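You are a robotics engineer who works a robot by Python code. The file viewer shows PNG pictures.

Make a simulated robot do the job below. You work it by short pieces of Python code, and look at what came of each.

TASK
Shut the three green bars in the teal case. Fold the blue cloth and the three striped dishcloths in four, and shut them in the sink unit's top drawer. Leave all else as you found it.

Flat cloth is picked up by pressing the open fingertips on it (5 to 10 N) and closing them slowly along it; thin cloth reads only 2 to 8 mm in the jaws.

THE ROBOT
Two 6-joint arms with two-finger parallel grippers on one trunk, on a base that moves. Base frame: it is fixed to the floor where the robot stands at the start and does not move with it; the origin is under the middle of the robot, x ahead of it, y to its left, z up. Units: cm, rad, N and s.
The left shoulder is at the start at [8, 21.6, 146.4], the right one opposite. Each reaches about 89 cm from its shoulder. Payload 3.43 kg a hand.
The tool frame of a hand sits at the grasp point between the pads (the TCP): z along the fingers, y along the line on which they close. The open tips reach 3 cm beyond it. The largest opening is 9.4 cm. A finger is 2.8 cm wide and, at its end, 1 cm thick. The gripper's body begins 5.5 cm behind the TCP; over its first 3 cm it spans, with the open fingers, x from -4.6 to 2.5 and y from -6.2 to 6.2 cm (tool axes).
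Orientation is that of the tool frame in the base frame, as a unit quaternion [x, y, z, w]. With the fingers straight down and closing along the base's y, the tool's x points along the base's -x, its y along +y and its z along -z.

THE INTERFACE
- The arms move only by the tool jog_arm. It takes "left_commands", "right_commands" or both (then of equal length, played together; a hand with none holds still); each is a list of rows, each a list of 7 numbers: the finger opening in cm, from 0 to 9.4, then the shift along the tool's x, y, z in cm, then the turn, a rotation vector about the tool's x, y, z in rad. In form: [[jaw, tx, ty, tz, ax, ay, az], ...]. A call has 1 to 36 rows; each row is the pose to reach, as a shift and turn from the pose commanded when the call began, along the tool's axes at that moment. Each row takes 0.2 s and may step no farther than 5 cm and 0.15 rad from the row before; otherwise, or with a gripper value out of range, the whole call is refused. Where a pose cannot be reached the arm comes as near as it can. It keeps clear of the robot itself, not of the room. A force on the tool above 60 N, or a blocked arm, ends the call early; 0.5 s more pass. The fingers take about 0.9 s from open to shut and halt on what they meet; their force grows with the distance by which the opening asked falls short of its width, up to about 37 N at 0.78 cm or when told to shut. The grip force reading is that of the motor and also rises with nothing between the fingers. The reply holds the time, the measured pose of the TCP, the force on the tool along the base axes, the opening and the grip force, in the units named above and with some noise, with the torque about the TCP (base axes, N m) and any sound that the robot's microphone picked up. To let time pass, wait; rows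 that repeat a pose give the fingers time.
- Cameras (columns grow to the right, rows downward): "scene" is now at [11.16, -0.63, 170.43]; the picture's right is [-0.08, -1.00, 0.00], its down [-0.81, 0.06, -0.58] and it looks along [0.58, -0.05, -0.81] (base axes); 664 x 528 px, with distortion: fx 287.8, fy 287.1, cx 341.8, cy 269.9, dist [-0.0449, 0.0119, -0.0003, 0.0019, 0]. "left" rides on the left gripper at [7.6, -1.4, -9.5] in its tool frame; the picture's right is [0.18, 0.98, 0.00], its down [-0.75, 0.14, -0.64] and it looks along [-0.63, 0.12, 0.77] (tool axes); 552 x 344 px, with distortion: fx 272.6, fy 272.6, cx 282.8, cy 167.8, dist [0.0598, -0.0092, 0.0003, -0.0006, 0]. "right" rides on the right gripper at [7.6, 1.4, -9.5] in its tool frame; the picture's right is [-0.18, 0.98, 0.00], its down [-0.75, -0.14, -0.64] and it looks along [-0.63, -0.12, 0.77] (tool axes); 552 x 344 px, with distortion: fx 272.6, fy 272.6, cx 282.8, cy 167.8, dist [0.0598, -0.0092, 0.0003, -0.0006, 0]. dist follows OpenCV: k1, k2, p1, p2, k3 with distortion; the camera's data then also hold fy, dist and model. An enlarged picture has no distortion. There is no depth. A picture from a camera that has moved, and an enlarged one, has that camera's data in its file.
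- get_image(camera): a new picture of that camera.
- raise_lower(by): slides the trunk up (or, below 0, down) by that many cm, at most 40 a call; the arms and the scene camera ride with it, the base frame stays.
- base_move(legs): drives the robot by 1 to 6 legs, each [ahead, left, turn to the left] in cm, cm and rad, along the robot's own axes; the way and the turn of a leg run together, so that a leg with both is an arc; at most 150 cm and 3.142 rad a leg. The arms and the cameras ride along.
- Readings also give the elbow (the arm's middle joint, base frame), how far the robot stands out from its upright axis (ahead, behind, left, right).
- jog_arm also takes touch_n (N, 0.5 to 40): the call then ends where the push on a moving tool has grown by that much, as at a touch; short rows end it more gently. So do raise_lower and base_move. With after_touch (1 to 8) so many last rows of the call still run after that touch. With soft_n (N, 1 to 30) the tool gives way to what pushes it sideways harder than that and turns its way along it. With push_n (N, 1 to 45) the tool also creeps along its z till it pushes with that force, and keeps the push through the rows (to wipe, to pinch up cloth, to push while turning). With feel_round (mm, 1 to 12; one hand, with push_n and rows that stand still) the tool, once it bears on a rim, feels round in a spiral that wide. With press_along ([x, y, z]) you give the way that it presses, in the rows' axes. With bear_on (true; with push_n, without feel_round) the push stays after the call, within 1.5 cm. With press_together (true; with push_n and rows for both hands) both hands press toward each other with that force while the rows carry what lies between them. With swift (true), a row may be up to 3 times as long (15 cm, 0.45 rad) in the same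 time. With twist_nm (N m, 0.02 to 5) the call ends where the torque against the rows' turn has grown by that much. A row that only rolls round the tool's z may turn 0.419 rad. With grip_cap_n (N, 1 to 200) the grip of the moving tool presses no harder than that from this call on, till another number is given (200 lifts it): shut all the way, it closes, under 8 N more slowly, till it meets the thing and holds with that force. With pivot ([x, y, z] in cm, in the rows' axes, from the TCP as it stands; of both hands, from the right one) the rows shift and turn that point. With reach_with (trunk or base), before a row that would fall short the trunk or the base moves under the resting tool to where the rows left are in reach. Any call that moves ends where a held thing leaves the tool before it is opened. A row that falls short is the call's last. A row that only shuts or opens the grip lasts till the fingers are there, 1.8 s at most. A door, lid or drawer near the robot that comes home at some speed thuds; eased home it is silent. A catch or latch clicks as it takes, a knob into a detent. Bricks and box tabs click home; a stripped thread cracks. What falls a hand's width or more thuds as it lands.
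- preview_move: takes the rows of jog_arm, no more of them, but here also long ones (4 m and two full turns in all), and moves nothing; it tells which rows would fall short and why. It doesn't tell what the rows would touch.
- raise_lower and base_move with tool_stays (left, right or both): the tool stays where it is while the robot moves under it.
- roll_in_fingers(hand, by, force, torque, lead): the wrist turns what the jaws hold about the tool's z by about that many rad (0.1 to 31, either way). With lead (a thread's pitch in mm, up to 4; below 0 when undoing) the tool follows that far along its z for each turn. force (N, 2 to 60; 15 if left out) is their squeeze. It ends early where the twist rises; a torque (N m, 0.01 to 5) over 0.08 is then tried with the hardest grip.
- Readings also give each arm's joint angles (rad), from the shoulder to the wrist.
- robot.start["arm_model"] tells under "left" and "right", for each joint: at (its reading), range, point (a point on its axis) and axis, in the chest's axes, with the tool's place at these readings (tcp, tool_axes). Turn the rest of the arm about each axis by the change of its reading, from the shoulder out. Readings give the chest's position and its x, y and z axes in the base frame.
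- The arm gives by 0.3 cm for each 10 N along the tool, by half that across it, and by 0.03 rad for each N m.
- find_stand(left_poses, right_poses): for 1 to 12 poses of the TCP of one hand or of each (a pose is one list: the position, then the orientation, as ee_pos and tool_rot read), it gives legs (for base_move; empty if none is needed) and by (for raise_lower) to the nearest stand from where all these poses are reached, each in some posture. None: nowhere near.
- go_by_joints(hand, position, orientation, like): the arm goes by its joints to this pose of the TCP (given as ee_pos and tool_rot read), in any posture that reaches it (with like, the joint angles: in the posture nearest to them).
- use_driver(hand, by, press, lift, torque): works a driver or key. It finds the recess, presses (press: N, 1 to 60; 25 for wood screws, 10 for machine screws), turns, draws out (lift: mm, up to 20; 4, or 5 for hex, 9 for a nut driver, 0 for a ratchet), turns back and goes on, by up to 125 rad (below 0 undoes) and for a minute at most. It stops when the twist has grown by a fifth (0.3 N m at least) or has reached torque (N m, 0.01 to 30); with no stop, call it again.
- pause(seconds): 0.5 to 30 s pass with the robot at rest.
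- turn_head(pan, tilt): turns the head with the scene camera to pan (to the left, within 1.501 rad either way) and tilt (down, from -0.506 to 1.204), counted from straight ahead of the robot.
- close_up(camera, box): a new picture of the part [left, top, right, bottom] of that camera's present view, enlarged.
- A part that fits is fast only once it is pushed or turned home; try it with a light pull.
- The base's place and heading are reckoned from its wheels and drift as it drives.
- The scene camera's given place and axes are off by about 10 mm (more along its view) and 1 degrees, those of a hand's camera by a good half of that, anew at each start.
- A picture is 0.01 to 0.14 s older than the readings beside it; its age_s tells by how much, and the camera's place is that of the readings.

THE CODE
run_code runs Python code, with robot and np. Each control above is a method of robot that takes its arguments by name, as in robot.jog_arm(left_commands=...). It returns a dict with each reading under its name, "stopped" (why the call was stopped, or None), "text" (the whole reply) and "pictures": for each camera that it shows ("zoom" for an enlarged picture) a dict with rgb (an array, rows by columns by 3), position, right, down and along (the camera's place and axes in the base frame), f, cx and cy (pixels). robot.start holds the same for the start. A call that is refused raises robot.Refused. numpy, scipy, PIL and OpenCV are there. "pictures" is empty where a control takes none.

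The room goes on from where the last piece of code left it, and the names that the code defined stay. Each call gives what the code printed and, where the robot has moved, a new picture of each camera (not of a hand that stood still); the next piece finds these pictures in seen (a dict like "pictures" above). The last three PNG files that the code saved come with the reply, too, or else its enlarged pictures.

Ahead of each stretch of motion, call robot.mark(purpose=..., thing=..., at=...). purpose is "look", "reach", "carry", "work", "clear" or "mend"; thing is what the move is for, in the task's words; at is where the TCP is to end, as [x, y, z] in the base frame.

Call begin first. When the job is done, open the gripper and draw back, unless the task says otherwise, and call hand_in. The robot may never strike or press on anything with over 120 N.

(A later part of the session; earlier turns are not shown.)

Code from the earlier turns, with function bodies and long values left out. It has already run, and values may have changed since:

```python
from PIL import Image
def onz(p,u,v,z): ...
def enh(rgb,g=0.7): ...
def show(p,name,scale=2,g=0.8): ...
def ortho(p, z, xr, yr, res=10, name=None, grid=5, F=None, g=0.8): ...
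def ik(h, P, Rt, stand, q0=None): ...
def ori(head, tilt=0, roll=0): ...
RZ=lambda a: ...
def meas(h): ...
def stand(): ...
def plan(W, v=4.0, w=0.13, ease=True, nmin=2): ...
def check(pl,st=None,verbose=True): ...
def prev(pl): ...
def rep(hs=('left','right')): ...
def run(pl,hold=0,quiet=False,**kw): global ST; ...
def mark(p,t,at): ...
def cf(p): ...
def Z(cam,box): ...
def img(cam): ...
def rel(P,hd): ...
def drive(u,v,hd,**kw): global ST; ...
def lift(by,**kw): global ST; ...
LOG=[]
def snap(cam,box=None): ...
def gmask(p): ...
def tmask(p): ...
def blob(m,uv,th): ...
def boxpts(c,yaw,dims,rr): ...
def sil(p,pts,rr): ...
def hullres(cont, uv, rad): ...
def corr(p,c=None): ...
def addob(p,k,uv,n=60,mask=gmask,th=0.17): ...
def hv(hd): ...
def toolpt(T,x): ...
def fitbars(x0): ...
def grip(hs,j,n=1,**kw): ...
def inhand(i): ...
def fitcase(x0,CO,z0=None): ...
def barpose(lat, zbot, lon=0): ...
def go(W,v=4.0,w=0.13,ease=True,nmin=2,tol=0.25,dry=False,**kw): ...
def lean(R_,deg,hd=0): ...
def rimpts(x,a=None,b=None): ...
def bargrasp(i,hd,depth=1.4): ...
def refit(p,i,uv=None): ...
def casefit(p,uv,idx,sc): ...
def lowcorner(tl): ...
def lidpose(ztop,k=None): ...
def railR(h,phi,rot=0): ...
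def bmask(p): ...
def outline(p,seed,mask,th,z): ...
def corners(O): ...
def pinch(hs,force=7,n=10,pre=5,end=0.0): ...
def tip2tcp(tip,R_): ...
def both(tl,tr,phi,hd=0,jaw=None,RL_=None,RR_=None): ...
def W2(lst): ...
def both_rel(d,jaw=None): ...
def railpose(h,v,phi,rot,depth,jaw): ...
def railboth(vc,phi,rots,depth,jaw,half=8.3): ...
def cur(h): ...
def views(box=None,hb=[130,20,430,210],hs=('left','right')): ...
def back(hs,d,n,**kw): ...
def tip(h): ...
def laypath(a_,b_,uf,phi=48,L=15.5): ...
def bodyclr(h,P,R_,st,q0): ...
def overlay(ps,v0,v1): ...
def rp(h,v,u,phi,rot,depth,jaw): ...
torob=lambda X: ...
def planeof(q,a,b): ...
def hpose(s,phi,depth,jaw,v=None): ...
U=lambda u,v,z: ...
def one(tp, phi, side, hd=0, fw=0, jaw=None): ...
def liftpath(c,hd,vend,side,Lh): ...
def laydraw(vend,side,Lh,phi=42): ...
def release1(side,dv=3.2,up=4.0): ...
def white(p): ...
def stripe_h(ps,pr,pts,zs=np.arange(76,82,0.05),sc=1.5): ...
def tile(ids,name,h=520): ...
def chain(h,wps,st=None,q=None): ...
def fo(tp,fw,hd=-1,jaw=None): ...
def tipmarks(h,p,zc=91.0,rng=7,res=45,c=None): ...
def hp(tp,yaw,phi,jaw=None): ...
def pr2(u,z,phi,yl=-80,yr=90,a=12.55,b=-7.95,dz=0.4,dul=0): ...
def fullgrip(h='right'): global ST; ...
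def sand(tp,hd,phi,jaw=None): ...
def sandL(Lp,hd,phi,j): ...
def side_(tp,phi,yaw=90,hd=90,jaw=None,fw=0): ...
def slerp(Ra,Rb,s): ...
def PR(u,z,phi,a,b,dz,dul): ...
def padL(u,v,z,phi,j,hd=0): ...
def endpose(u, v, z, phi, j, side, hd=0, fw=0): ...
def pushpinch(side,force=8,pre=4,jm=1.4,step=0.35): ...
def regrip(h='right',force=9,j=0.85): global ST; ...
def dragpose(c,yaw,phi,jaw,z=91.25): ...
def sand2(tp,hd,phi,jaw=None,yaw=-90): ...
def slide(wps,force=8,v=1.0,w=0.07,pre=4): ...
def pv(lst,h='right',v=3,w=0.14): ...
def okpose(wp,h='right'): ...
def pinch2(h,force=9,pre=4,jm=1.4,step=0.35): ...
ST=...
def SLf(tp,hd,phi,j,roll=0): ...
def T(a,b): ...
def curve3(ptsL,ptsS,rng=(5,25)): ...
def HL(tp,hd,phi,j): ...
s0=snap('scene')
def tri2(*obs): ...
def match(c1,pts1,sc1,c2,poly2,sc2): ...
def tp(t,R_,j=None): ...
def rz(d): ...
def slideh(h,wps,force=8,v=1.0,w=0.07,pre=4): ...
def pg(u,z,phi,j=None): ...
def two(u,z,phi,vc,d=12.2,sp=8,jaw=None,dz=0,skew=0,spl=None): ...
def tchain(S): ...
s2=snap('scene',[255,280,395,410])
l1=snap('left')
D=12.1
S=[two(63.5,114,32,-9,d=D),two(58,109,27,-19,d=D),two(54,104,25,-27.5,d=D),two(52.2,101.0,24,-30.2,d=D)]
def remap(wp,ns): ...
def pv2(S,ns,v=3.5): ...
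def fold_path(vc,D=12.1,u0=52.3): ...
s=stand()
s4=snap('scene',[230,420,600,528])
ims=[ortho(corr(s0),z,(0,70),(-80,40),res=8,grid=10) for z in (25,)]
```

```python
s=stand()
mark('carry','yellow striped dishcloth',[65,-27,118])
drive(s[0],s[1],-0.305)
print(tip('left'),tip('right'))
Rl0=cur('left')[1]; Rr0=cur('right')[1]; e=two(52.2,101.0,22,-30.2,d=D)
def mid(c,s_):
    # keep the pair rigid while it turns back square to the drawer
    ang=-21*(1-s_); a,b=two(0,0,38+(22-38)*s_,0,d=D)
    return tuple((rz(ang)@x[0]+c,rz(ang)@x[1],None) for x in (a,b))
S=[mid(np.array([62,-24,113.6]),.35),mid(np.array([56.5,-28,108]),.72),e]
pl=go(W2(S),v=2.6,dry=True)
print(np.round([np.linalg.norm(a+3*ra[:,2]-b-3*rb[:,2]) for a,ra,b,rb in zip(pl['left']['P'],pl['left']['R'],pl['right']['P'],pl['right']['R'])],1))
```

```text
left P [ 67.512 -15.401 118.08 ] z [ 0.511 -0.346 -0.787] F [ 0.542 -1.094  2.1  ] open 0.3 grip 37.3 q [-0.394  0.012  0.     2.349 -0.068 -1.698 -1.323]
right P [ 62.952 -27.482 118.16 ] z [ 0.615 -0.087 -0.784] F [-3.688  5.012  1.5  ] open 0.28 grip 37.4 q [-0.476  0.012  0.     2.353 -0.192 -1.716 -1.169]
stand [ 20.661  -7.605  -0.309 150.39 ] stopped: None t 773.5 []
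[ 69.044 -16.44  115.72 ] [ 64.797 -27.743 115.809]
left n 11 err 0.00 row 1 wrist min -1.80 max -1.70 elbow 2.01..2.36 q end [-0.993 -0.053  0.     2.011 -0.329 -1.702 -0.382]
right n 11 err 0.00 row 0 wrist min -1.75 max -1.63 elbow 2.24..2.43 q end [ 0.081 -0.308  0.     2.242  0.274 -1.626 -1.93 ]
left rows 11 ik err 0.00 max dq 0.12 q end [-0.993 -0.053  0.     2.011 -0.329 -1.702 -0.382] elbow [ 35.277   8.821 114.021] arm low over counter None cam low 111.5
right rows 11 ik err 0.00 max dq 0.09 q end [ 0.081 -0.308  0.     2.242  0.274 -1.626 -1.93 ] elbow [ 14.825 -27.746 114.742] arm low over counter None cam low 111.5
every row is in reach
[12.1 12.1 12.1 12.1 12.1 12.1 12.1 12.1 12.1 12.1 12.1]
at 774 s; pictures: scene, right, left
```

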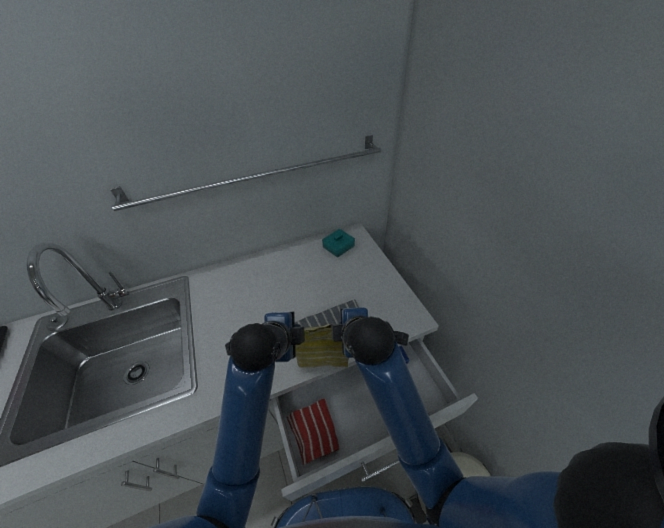

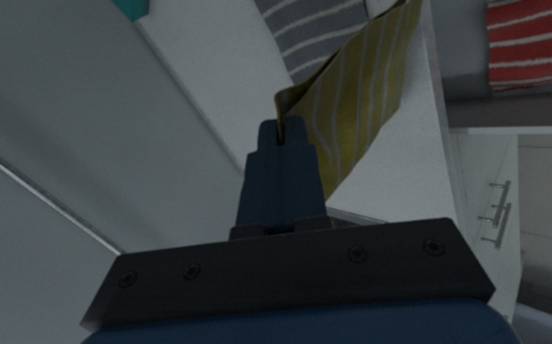

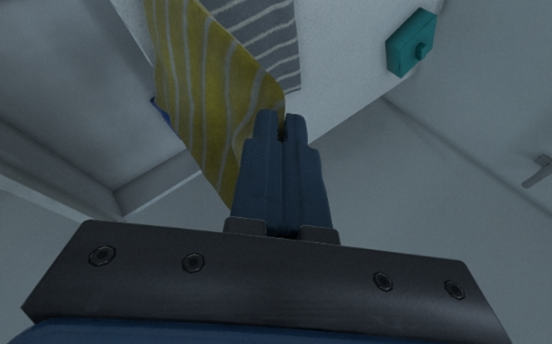

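```python
mark('carry','yellow striped dishcloth',e[1][0])
go(W2(S),v=2.6)
s1=snap('scene')
a=ortho(corr(s1),90.82,(56,76),(-70,20),res=11,grid=2); b=ortho(corr(s1),86.5,(36,52),(-70,20),res=11,grid=2)
Image.fromarray(np.vstack([a,b])).save('a.png')
s2=snap('scene',[270,330,470,500]); show(s2,'b',1.5)
r1=snap('right'); l1=snap('left')
Image.fromarray(np.hstack([enh(l1['rgb'],.8),enh(r1['rgb'],.8)])).save('c.png')
```

```text
left P [ 51.073 -23.652 103.71 ] z [ 0.37  -0.138 -0.919] F [0.357 0.35  1.3  ] open 0.3 grip 37.4 q [-0.995 -0.052  0.     2.011 -0.33  -1.703 -0.384]
right P [ 51.067 -36.588 103.73 ] z [ 0.373  0.134 -0.918] F [-1.859  2.407 -0.4  ] open 0.28 grip 37.3 q [ 0.079 -0.312  0.     2.244  0.269 -1.621 -1.93 ]
stand [ 20.712  -7.471  -0.31  150.39 ] stopped: None t 776.7 []
at 777 s; pictures: scene, right, left, a.png, b.png, c.png
```

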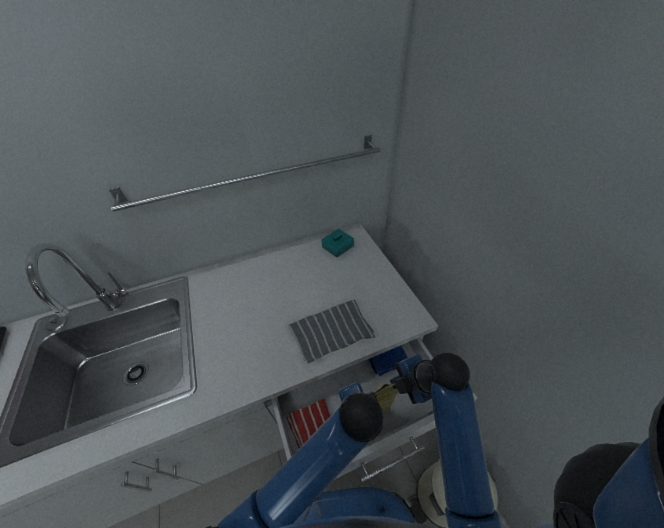

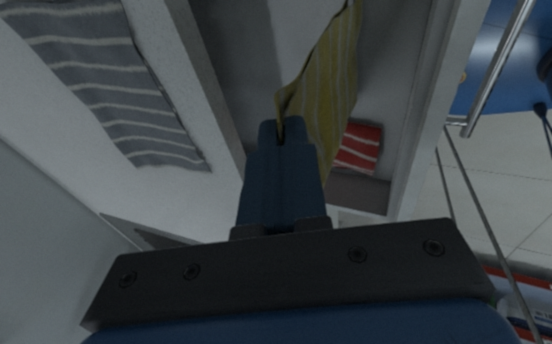

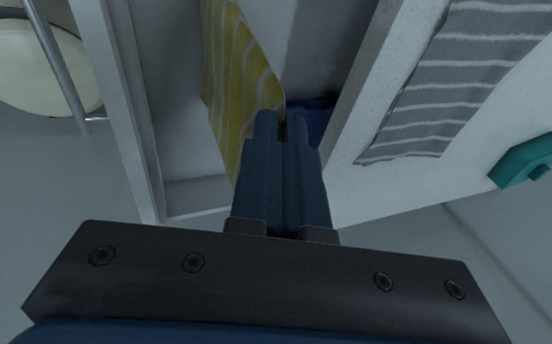

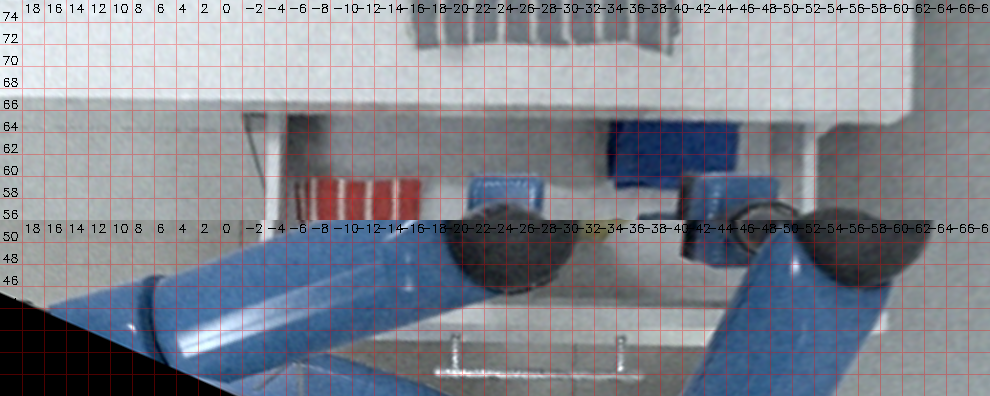

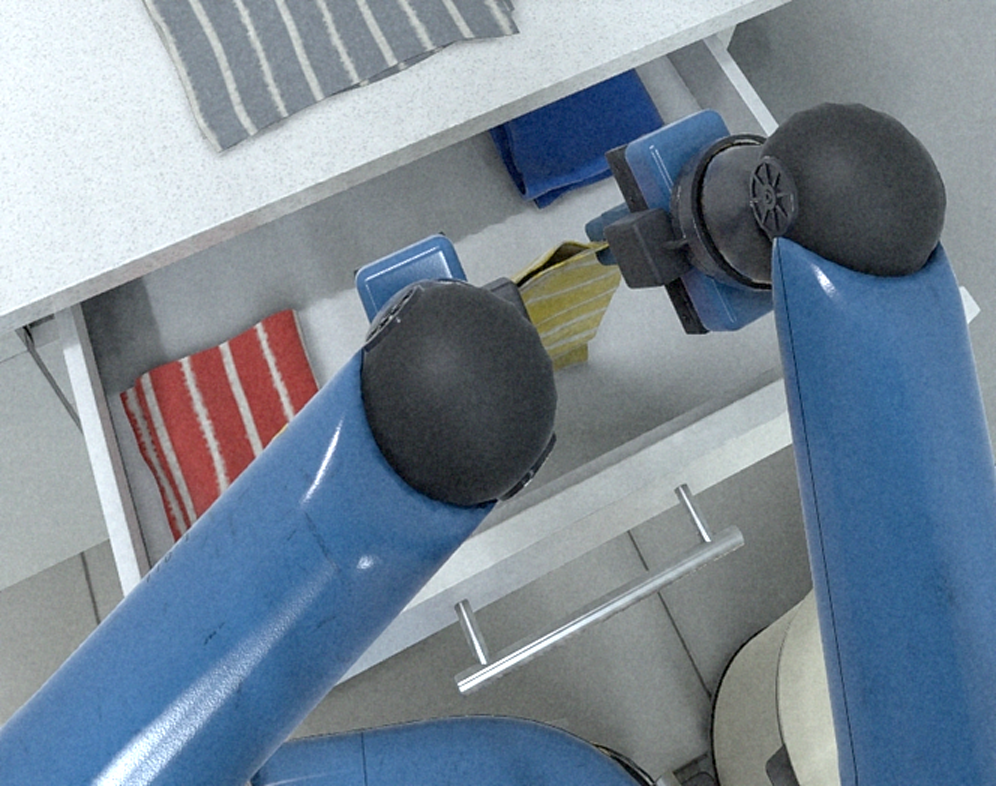

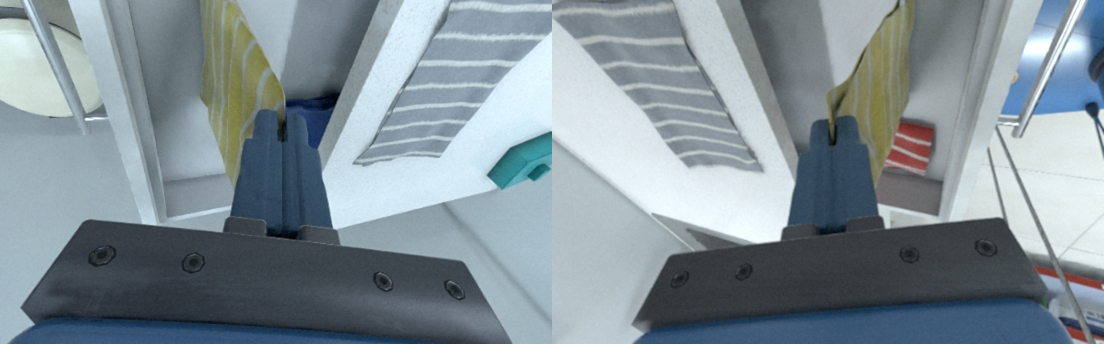

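```python
print(tri2((corr(s2),587/1.5,362/1.5),(corr(l1),201,96)))
vc=-30.2
S=[two(52.6,99.4,23,vc,d=D),two(54,97.3,25,vc,d=D),two(57,94.4,28,vc,d=D),two(61,90.2,31,vc,d=D),two(64.3,86.3,33,vc,d=D)]
pl=go(W2(S),v=2.0,dry=True)
```

```text
(array([ 51.716, -37.131,  78.324]), 0.17200187136808123)
left n 12 err 0.00 row 1 wrist min -1.69 max -1.05 elbow 1.39..2.00 q end [-0.773  0.032  0.     1.386 -0.494 -1.049 -0.361]
right n 12 err 0.00 row 11 wrist min -1.61 max -0.94 elbow 1.52..2.23 q end [-0.014 -0.093  0.     1.521  0.367 -0.942 -2.051]
left rows 12 ik err 0.00 max dq 0.07 q end [-0.773  0.032  0.     1.386 -0.494 -1.049 -0.361] elbow [ 37.156   6.344 114.305] arm low over counter None cam low 95.8
right rows 12 ik err 0.00 max dq 0.08 q end [-0.014 -0.093  0.     1.521  0.367 -0.942 -2.051] elbow [ 22.059 -30.538 113.977] arm low over counter None cam low 95.8
every row is in reach
at 777 s; pictures: scene
```

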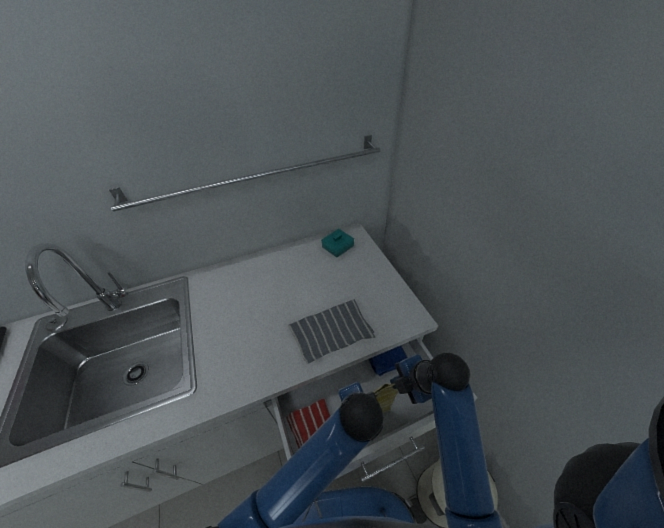

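```python
S=[two(52.9,99.3,23,vc,d=D),two(55,97.5,25,vc,d=D),two(58,94.7,28,vc,d=D),two(61.6,90.8,31,vc,d=D),two(64.3,87.2,33,vc,d=D)]
mark('work','yellow striped dishcloth',S[-1][1][0])
go(W2(S),v=2.0)
s2=snap('scene',[320,340,440,450]); show(s2,'b',1.5)
r1=snap('right'); l1=snap('left'); show(r1,'a',1.8); show(l1,'c',1.8)
```

```text
left P [ 62.77  -23.692  89.68 ] z [ 0.533 -0.142 -0.834] F [ 0.236 -0.441  0.7  ] open 0.3 grip 37.2 q [-0.766  0.024  0.     1.426 -0.476 -1.075 -0.389]
right P [ 62.736 -36.614  89.75 ] z [ 0.534  0.135 -0.835] F [-1.569  1.655 -0.3  ] open 0.28 grip 37.1 q [-0.021 -0.098  0.     1.56   0.346 -0.976 -2.019]
stand [ 20.72   -7.482  -0.31  150.39 ] stopped: None t 779.8 []
at 780 s; pictures: scene, right, left, b.png, a.png, c.png
```

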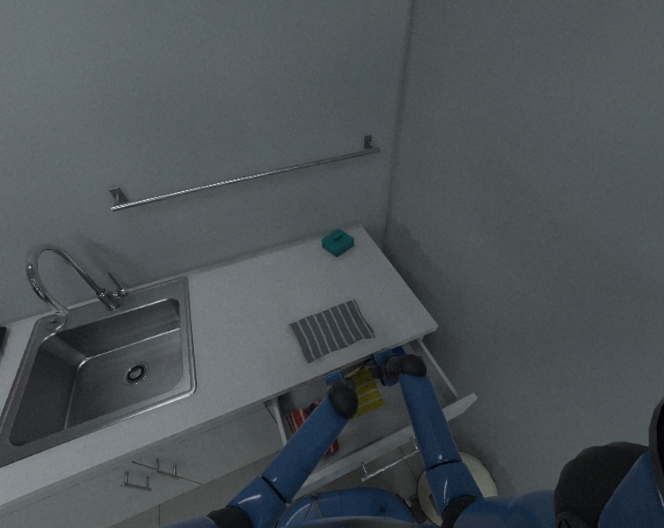

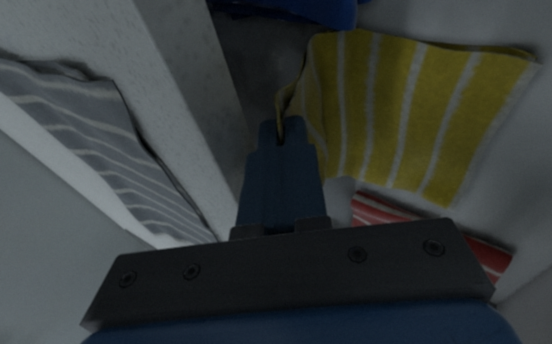

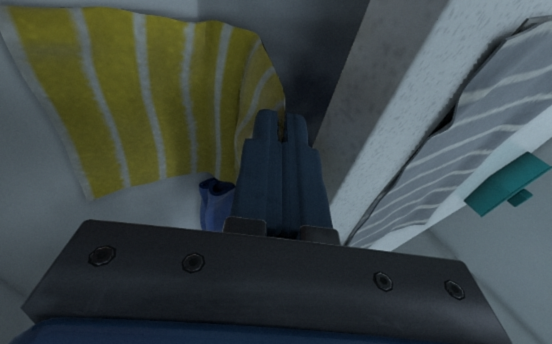

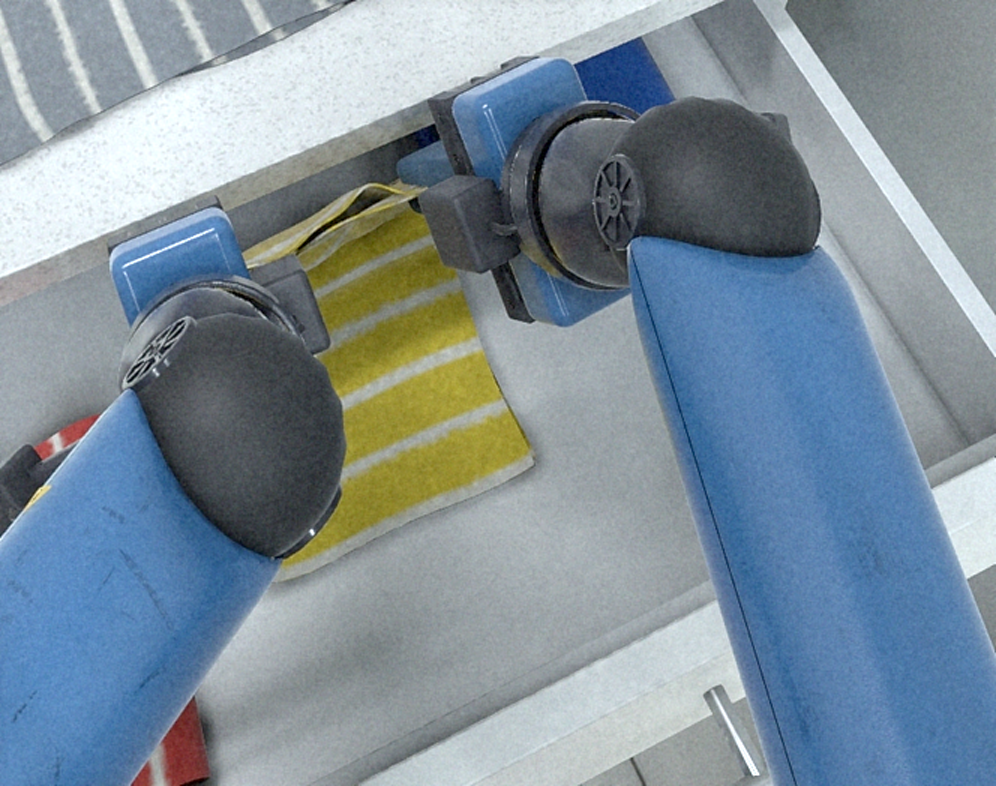

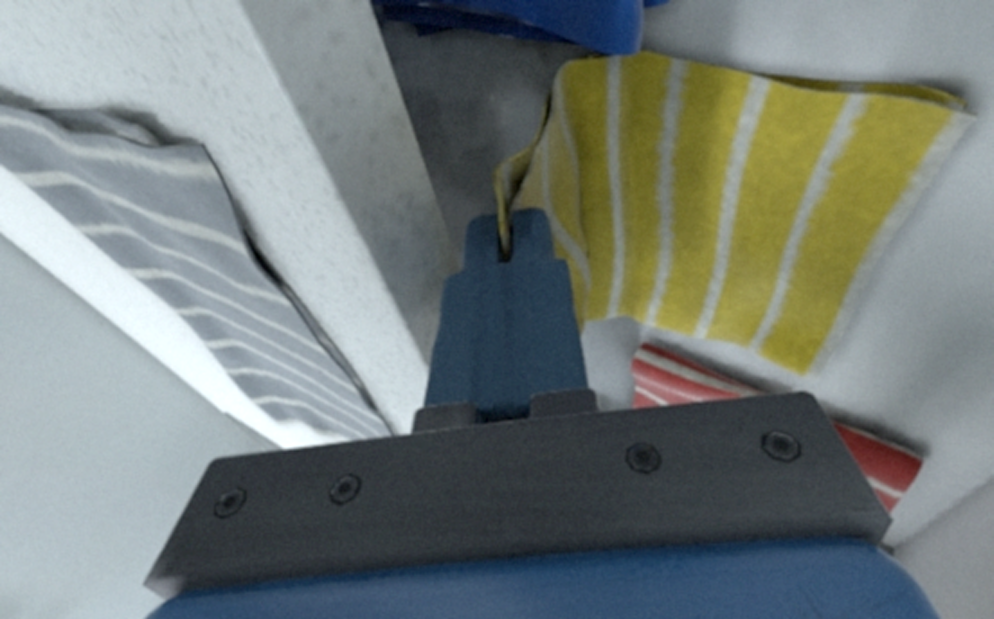

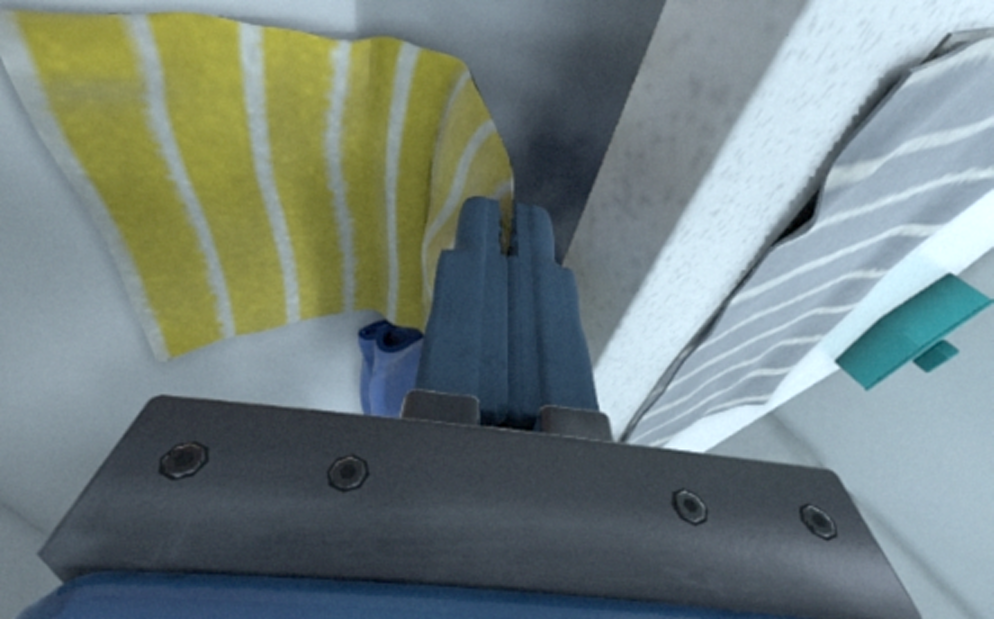

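```python
cs=corr(s2); cr=corr(r1); cl=corr(l1)
for x,y in [(534,463),(400,527),(280,581)]: print('s',onz(cs,x/1.5,y/1.5,76.7))
for x,y in [(974,116),(870,260),(810,373)]: print('r',onz(cr,x/1.8,y/1.8,76.7))
for x,y in [(163,361),(80,195),(0,60)]: print('l',onz(cl,x/1.8,y/1.8,76.7))
print(tri2((cr,974/1.8,116/1.8),(cl,163/1.8,361/1.8)))
```

```text
s [ 53.746 -36.843  76.7  ]
s [ 53.883 -29.821  76.7  ]
s [ 54.125 -23.825  76.7  ]
r [ 53.467 -36.157  76.7  ]
r [ 54.181 -29.674  76.7  ]
r [ 54.35  -21.048  76.7  ]
l [ 53.907 -37.75   76.7  ]
l [ 54.213 -27.864  76.7  ]
l [ 54.151 -23.32   76.7  ]
(array([ 53.846, -36.665,  77.63 ]), 0.21748483586216869)
at 780 s; pictures: none, as the robot has not moved
```

```python
vc=-29.9
S=[two(62,86.2,30,-30.1,d=D),two(58.3,82.8,24,vc,d=D),two(56,80,20,vc,d=D),two(54.9,78.3,18,vc,d=D)]
pl=go(W2(S),v=1.8,dry=True)
mark('work','yellow striped dishcloth',S[-1][1][0])
go(W2(S),v=1.8)
s2=snap('scene',[320,350,440,460]); show(s2,'b',1.5)
r1=snap('right'); l1=snap('left'); show(r1,'a',1.8); show(l1,'c',1.8)
```

```text
left n 8 err 0.00 row 7 wrist min -1.10 max -1.00 elbow 1.20..1.43 q end [-0.871  0.034  0.     1.203 -0.277 -1.001 -0.29 ]
right n 8 err 0.00 row 2 wrist min -1.03 max -0.98 elbow 1.39..1.58 q end [ 0.016 -0.144  0.     1.392  0.275 -1.011 -2.037]
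left rows 8 ik err 0.00 max dq 0.06 q end [-0.871  0.034  0.     1.203 -0.277 -1.001 -0.29 ] elbow [ 36.757   6.064 114.315] arm low over counter None cam low 89.1
right rows 8 ik err 0.00 max dq 0.05 q end [ 0.016 -0.144  0.     1.392  0.275 -1.011 -2.037] elbow [ 20.297 -29.962 114.008] arm low over counter None cam low 89.1
every row is in reach
left P [ 53.996 -23.389  81.19 ] z [ 0.307 -0.138 -0.942] F [ 2.313 -0.756  4.1  ] open 0.3 grip 37.3 q [-0.871  0.033  0.     1.206 -0.278 -1.004 -0.288]
right P [ 53.963 -36.24   81.27 ] z [ 0.311  0.139 -0.94 ] F [-0.019  2.532  5.1  ] open 0.28 grip 37.2 q [ 0.012 -0.148  0.     1.4    0.274 -1.009 -2.032]
stand [ 20.639  -7.419  -0.31  150.4  ] stopped: None t 781.9 []
at 782 s; pictures: scene, right, left, b.png, a.png, c.png
```

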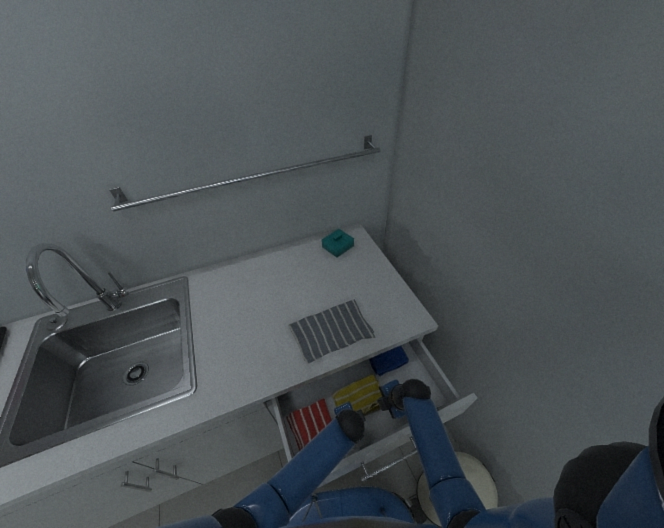

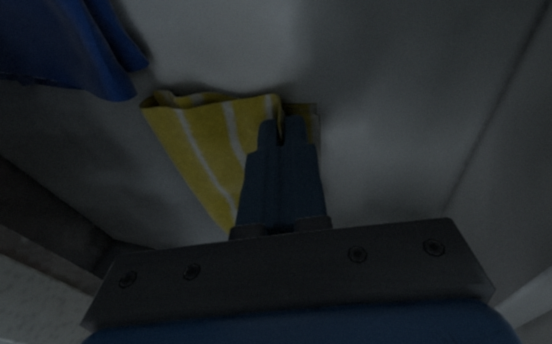

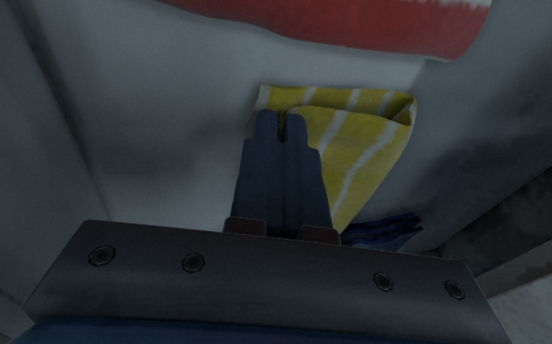

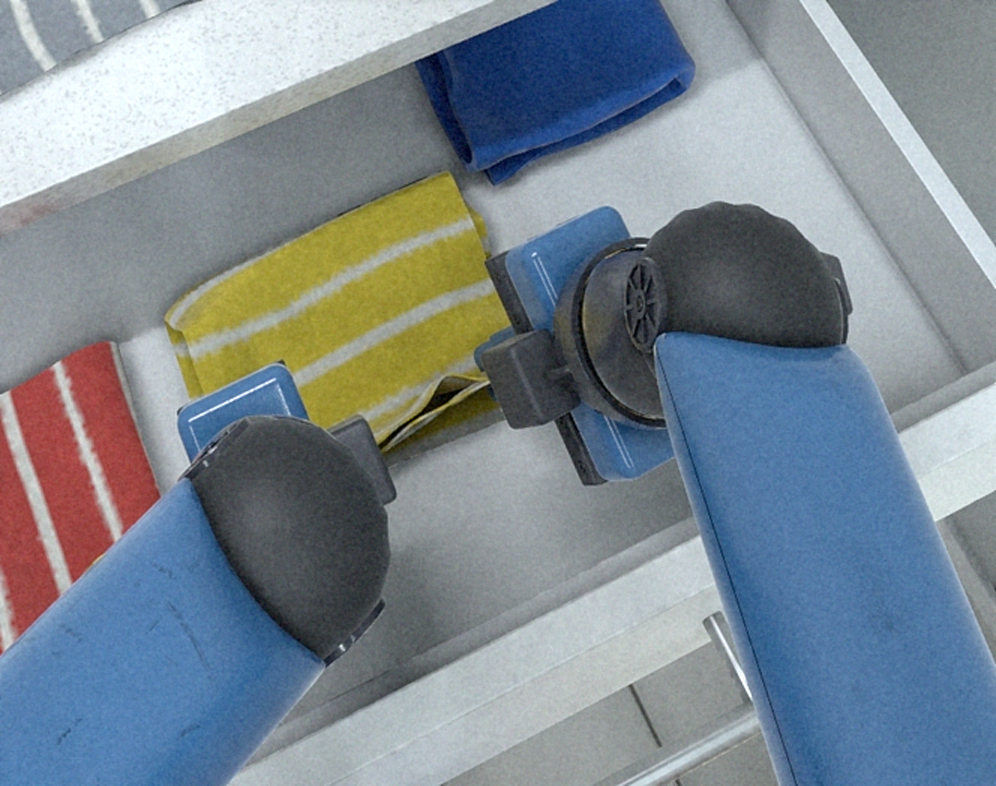

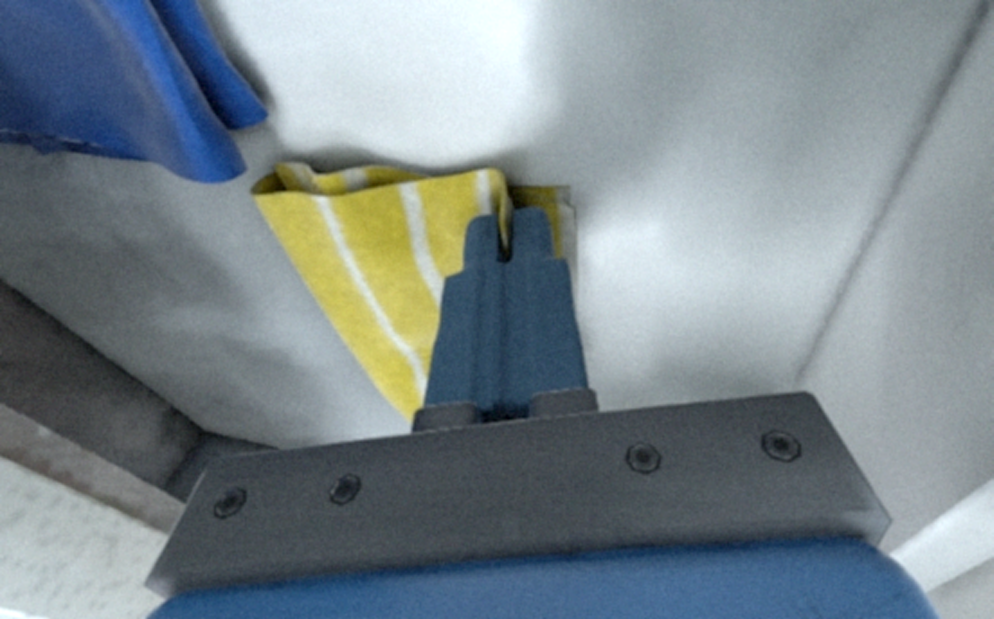

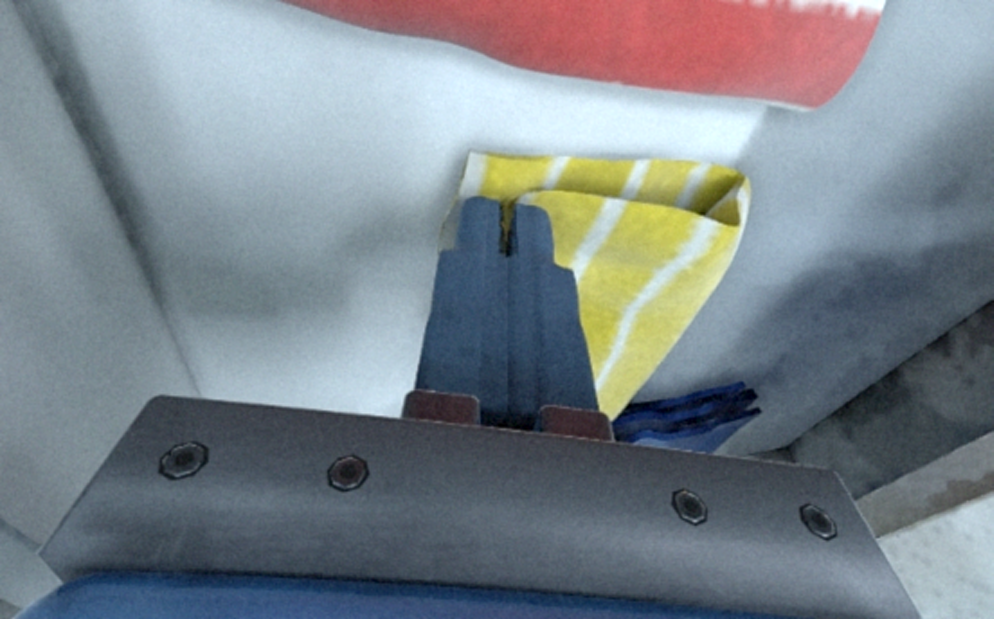

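```python
mark('clear','yellow striped dishcloth',two(54.5,86,18,vc,d=14)[1][0])
go(W2([two(54.9,78.6,18,vc,d=D,jaw=2),two(54.9,78.8,18,vc,d=D,jaw=5.4)]),v=0.15,nmin=4)
go(W2([two(54.6,81,18,vc,d=D,jaw=5.4),two(54.6,86,17,vc,d=15,jaw=5.6)]),v=2)
s2=snap('scene',[320,350,440,460]); show(s2,'b',1.5)
r1=snap('right'); l1=snap('left'); show(r1,'a',1.8); show(l1,'c',1.8)
```

```text
left P [ 54.012 -23.351  81.63 ] z [ 0.31  -0.138 -0.941] F [ 1.212 -2.005  1.5  ] open 5.41 grip 0.2 q [-0.871  0.026  0.     1.23  -0.276 -1.019 -0.293]
right P [ 53.986 -36.415  81.47 ] z [ 0.303  0.139 -0.943] F [-2.863  2.459  0.6  ] open 5.43 grip 0.1 q [ 0.016 -0.147  0.     1.408  0.271 -1.025 -2.035]
stand [ 20.672  -7.465  -0.31  150.39 ] stopped: None t 783.3 []
left P [ 53.753 -21.865  88.8  ] z [ 0.29  -0.142 -0.946] F [ 0.056 -1.627  0.9  ] open 5.41 grip 0.0 q [-0.85  -0.08   0.     1.585 -0.222 -1.258 -0.389]
right P [ 53.779 -37.911  88.68 ] z [ 0.283  0.141 -0.949] F [-0.589  2.113  1.1  ] open 5.43 grip 0.1 q [ 0.065 -0.19   0.     1.689  0.246 -1.288 -2.012]
stand [ 20.707  -7.5    -0.31  150.39 ] stopped: None t 784.8 []
at 785 s; pictures: scene, right, left, b.png, a.png, c.png
```

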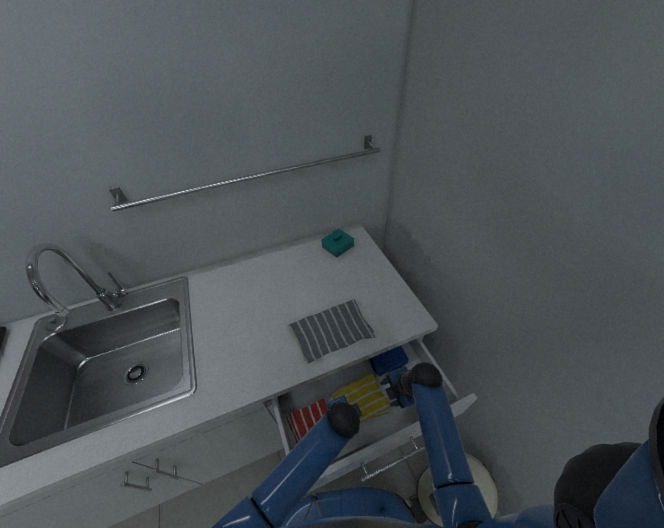

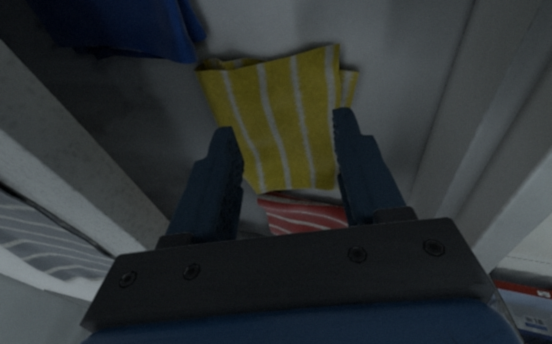

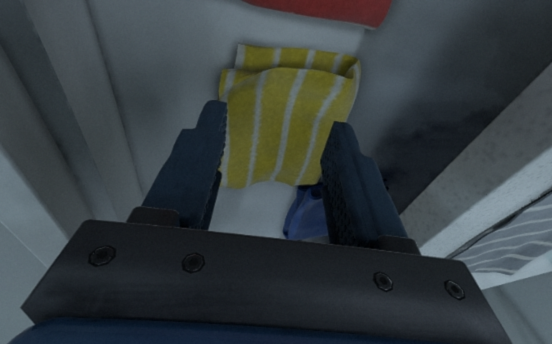

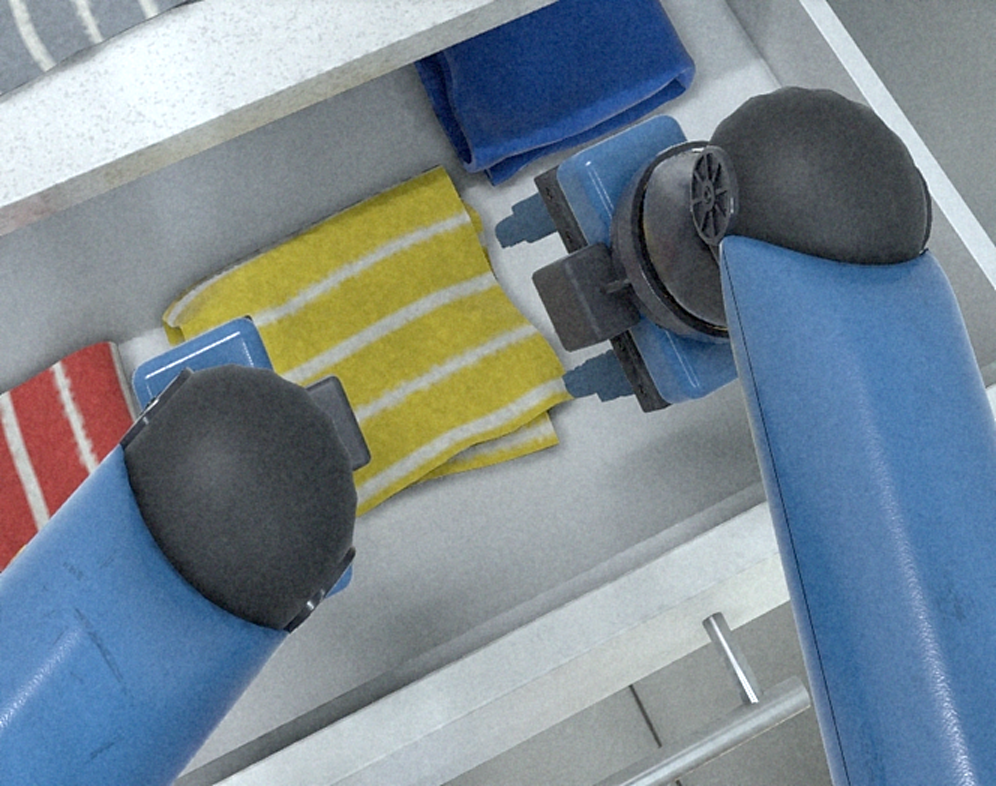

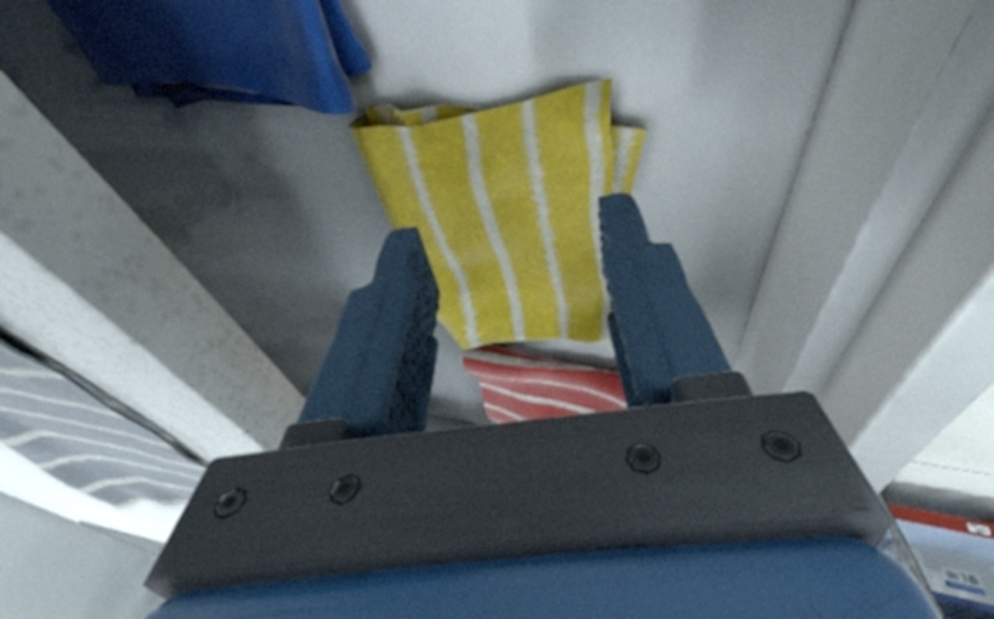

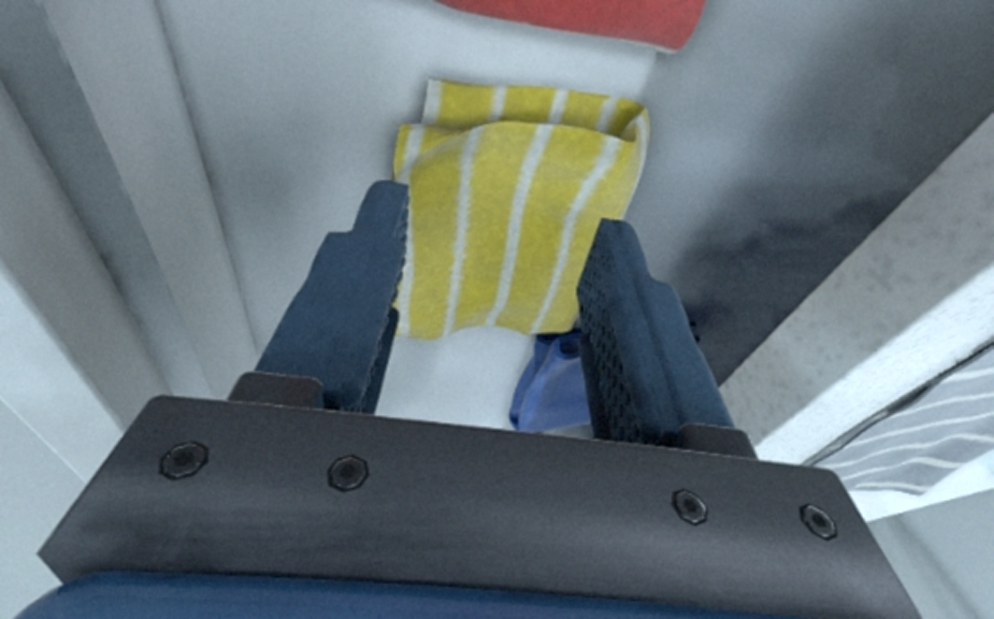

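```python
a=ortho(corr(s2),77.0,(46,70),(-58,-14),res=22,grid=2); Image.fromarray(a).save('a.png')
for vc_ in (-14,-18,-22,-26):
    for phi,spl in ((65,8),(60,14)):
        S=[two(58,95,35,(vc_-30)/2,d=15,spl=spl),two(61.5,92,phi,vc_,d=12.2,spl=spl),two(66.2,91.3,phi,vc_,d=12.2,spl=spl),two(68,100,50,vc_,d=12.2,spl=spl),two(69,116,38,vc_,d=12.2,spl=spl)]
        print(vc_,phi,pv2(S,stand()[:3]))
```

```text
-14 65 (21, ['every row is in reach'])
-14 60 (20, ['every row is in reach'])
-18 65 (20, ['every row is in reach'])
-18 60 (19, ['every row is in reach'])
-22 65 (20, ['every row is in reach'])
-22 60 (19, ['every row is in reach'])
-26 65 (19, ['every row is in reach'])
-26 60 (19, ['every row is in reach'])
at 785 s; pictures: scene, a.png
```

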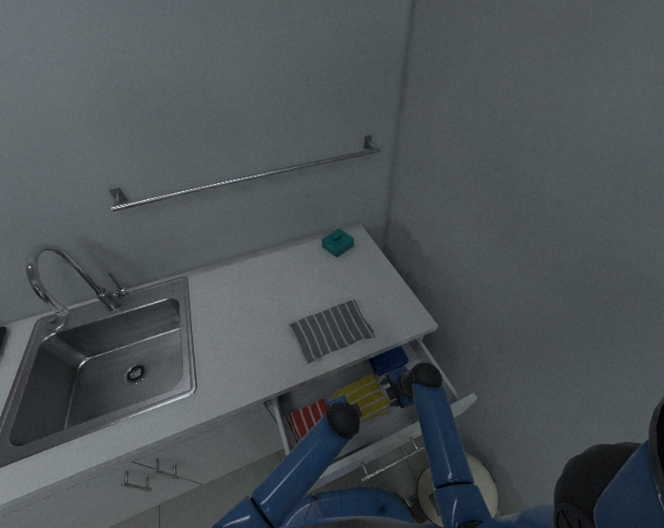

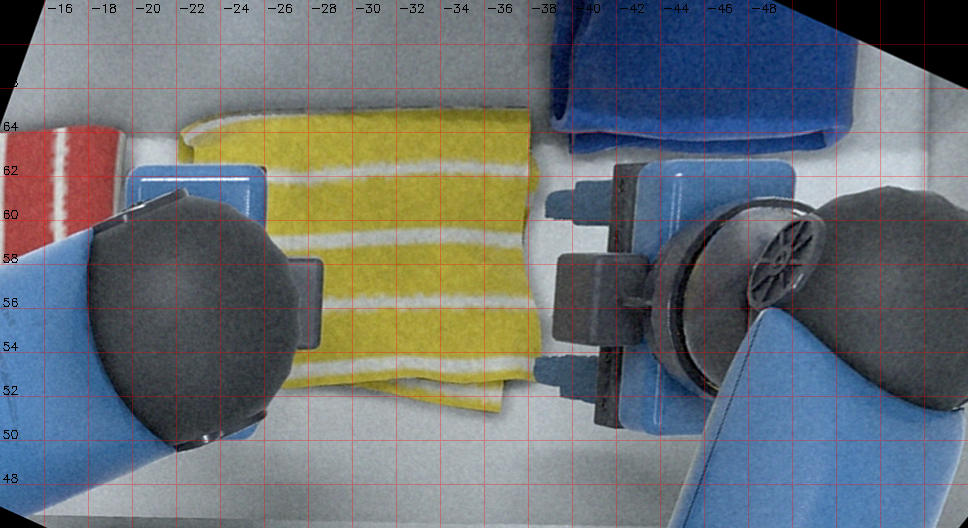

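```python
Rr0=cur('right')[1]; e=dragpose((58.7,-34),90,0,6,78.4)
Rr=[tp([57,-35.3,84],slerp(Rr0,e[1],.6),6),dragpose((58.7,-34),90,0,6,81),e]
lw=two(59,97,45,-20,d=12.2,jaw=6)[0]; Rl0=cur('left')[1]
L=[tp([56,-20,90],slerp(Rl0,lw[1],.25),5.5),tp([58,-16,94.5],slerp(Rl0,lw[1],.7),6),lw]
pl=go({'left':L,'right':Rr},v=2.8,dry=True)
SLy=[dragpose((56.2,-34.8),90,0,6,78.4),dragpose((55.3,-39),90,0,6,78.4),dragpose((55.3,-50.3),90,0,6,78.4)]
print(pv(Rr+SLy))
```

```text
left n 6 err 0.00 row 0 wrist min -1.31 max -1.24 elbow 1.62..1.99 q end [-0.914 -0.361  0.     1.993 -0.703 -1.24  -0.304]
right n 6 err 0.00 row 2 wrist min -1.39 max -1.27 elbow 1.15..1.66 q end [-0.214  0.117  0.     1.153  0.    -1.27  -1.666]
left rows 6 ik err 0.00 max dq 0.13 q end [-0.914 -0.361  0.     1.993 -0.703 -1.24  -0.304] elbow [ 31.692  19.4   115.196] arm low over counter None cam low 97.5
right rows 6 ik err 0.00 max dq 0.14 q end [-0.214  0.117  0.     1.153  0.    -1.27  -1.666] elbow [ 29.614 -31.223 114.847] arm low over counter None cam low 90.9
every row is in reach
every row is in reach
at 785 s; pictures: scene
```

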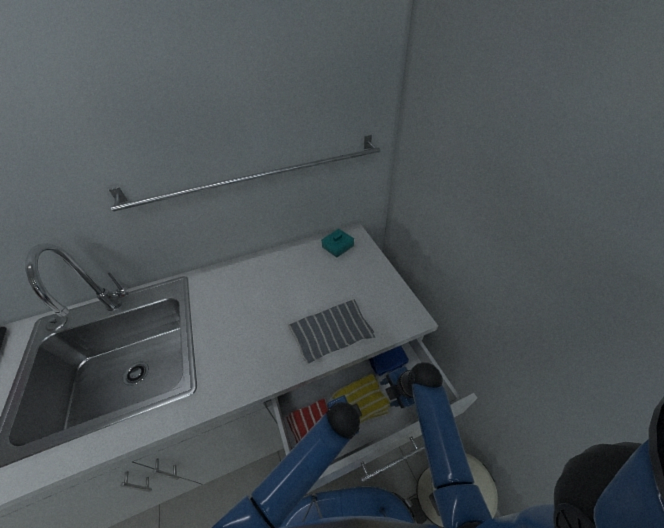

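```python
mark('reach','yellow striped dishcloth',e[0])
go({'left':L,'right':Rr},v=2.8)
mark('carry','yellow striped dishcloth',SLy[-1][0])
slideh('right',[dragpose((56.4,-34.8),90,0,6,78.4),dragpose((55.4,-38),90,0,6,78.4)],force=8,v=0.9,pre=7)
s2=snap('scene',[320,350,440,460])
a=ortho(corr(s2),77.0,(46,70),(-58,-14),res=22,grid=2); Image.fromarray(a).save('a.png')
r1=snap('right'); show(r1,'b',1.8)
```

```text
left P [ 56.901 -13.402  99.14 ] z [ 0.699 -0.141 -0.701] F [ 1.158 -1.694  1.6  ] open 6.0 grip 0.1 q [-0.913 -0.365  0.     1.998 -0.7   -1.237 -0.305]
right P [ 58.689 -33.965  81.43 ] z [ 0.003 -0.    -1.   ] F [-1.681  0.256 -0.3  ] open 5.93 grip 0.0 q [-0.215  0.113  0.     1.161  0.    -1.271 -1.669]
stand [ 20.739  -7.495  -0.31  150.39 ] stopped: None t 786.4 []
15
right P [ 55.523 -37.883  80.21 ] z [ 0.002  0.001 -1.   ] F [-1.648  3.791  9.7  ] open 5.91 grip 0.1 q [-0.091  0.056  0.     1.187  0.003 -1.241 -1.792]
stand [ 20.653  -7.391  -0.31  150.39 ] stopped: None t 789.7 []
at 790 s; pictures: scene, right, left, a.png, b.png
```

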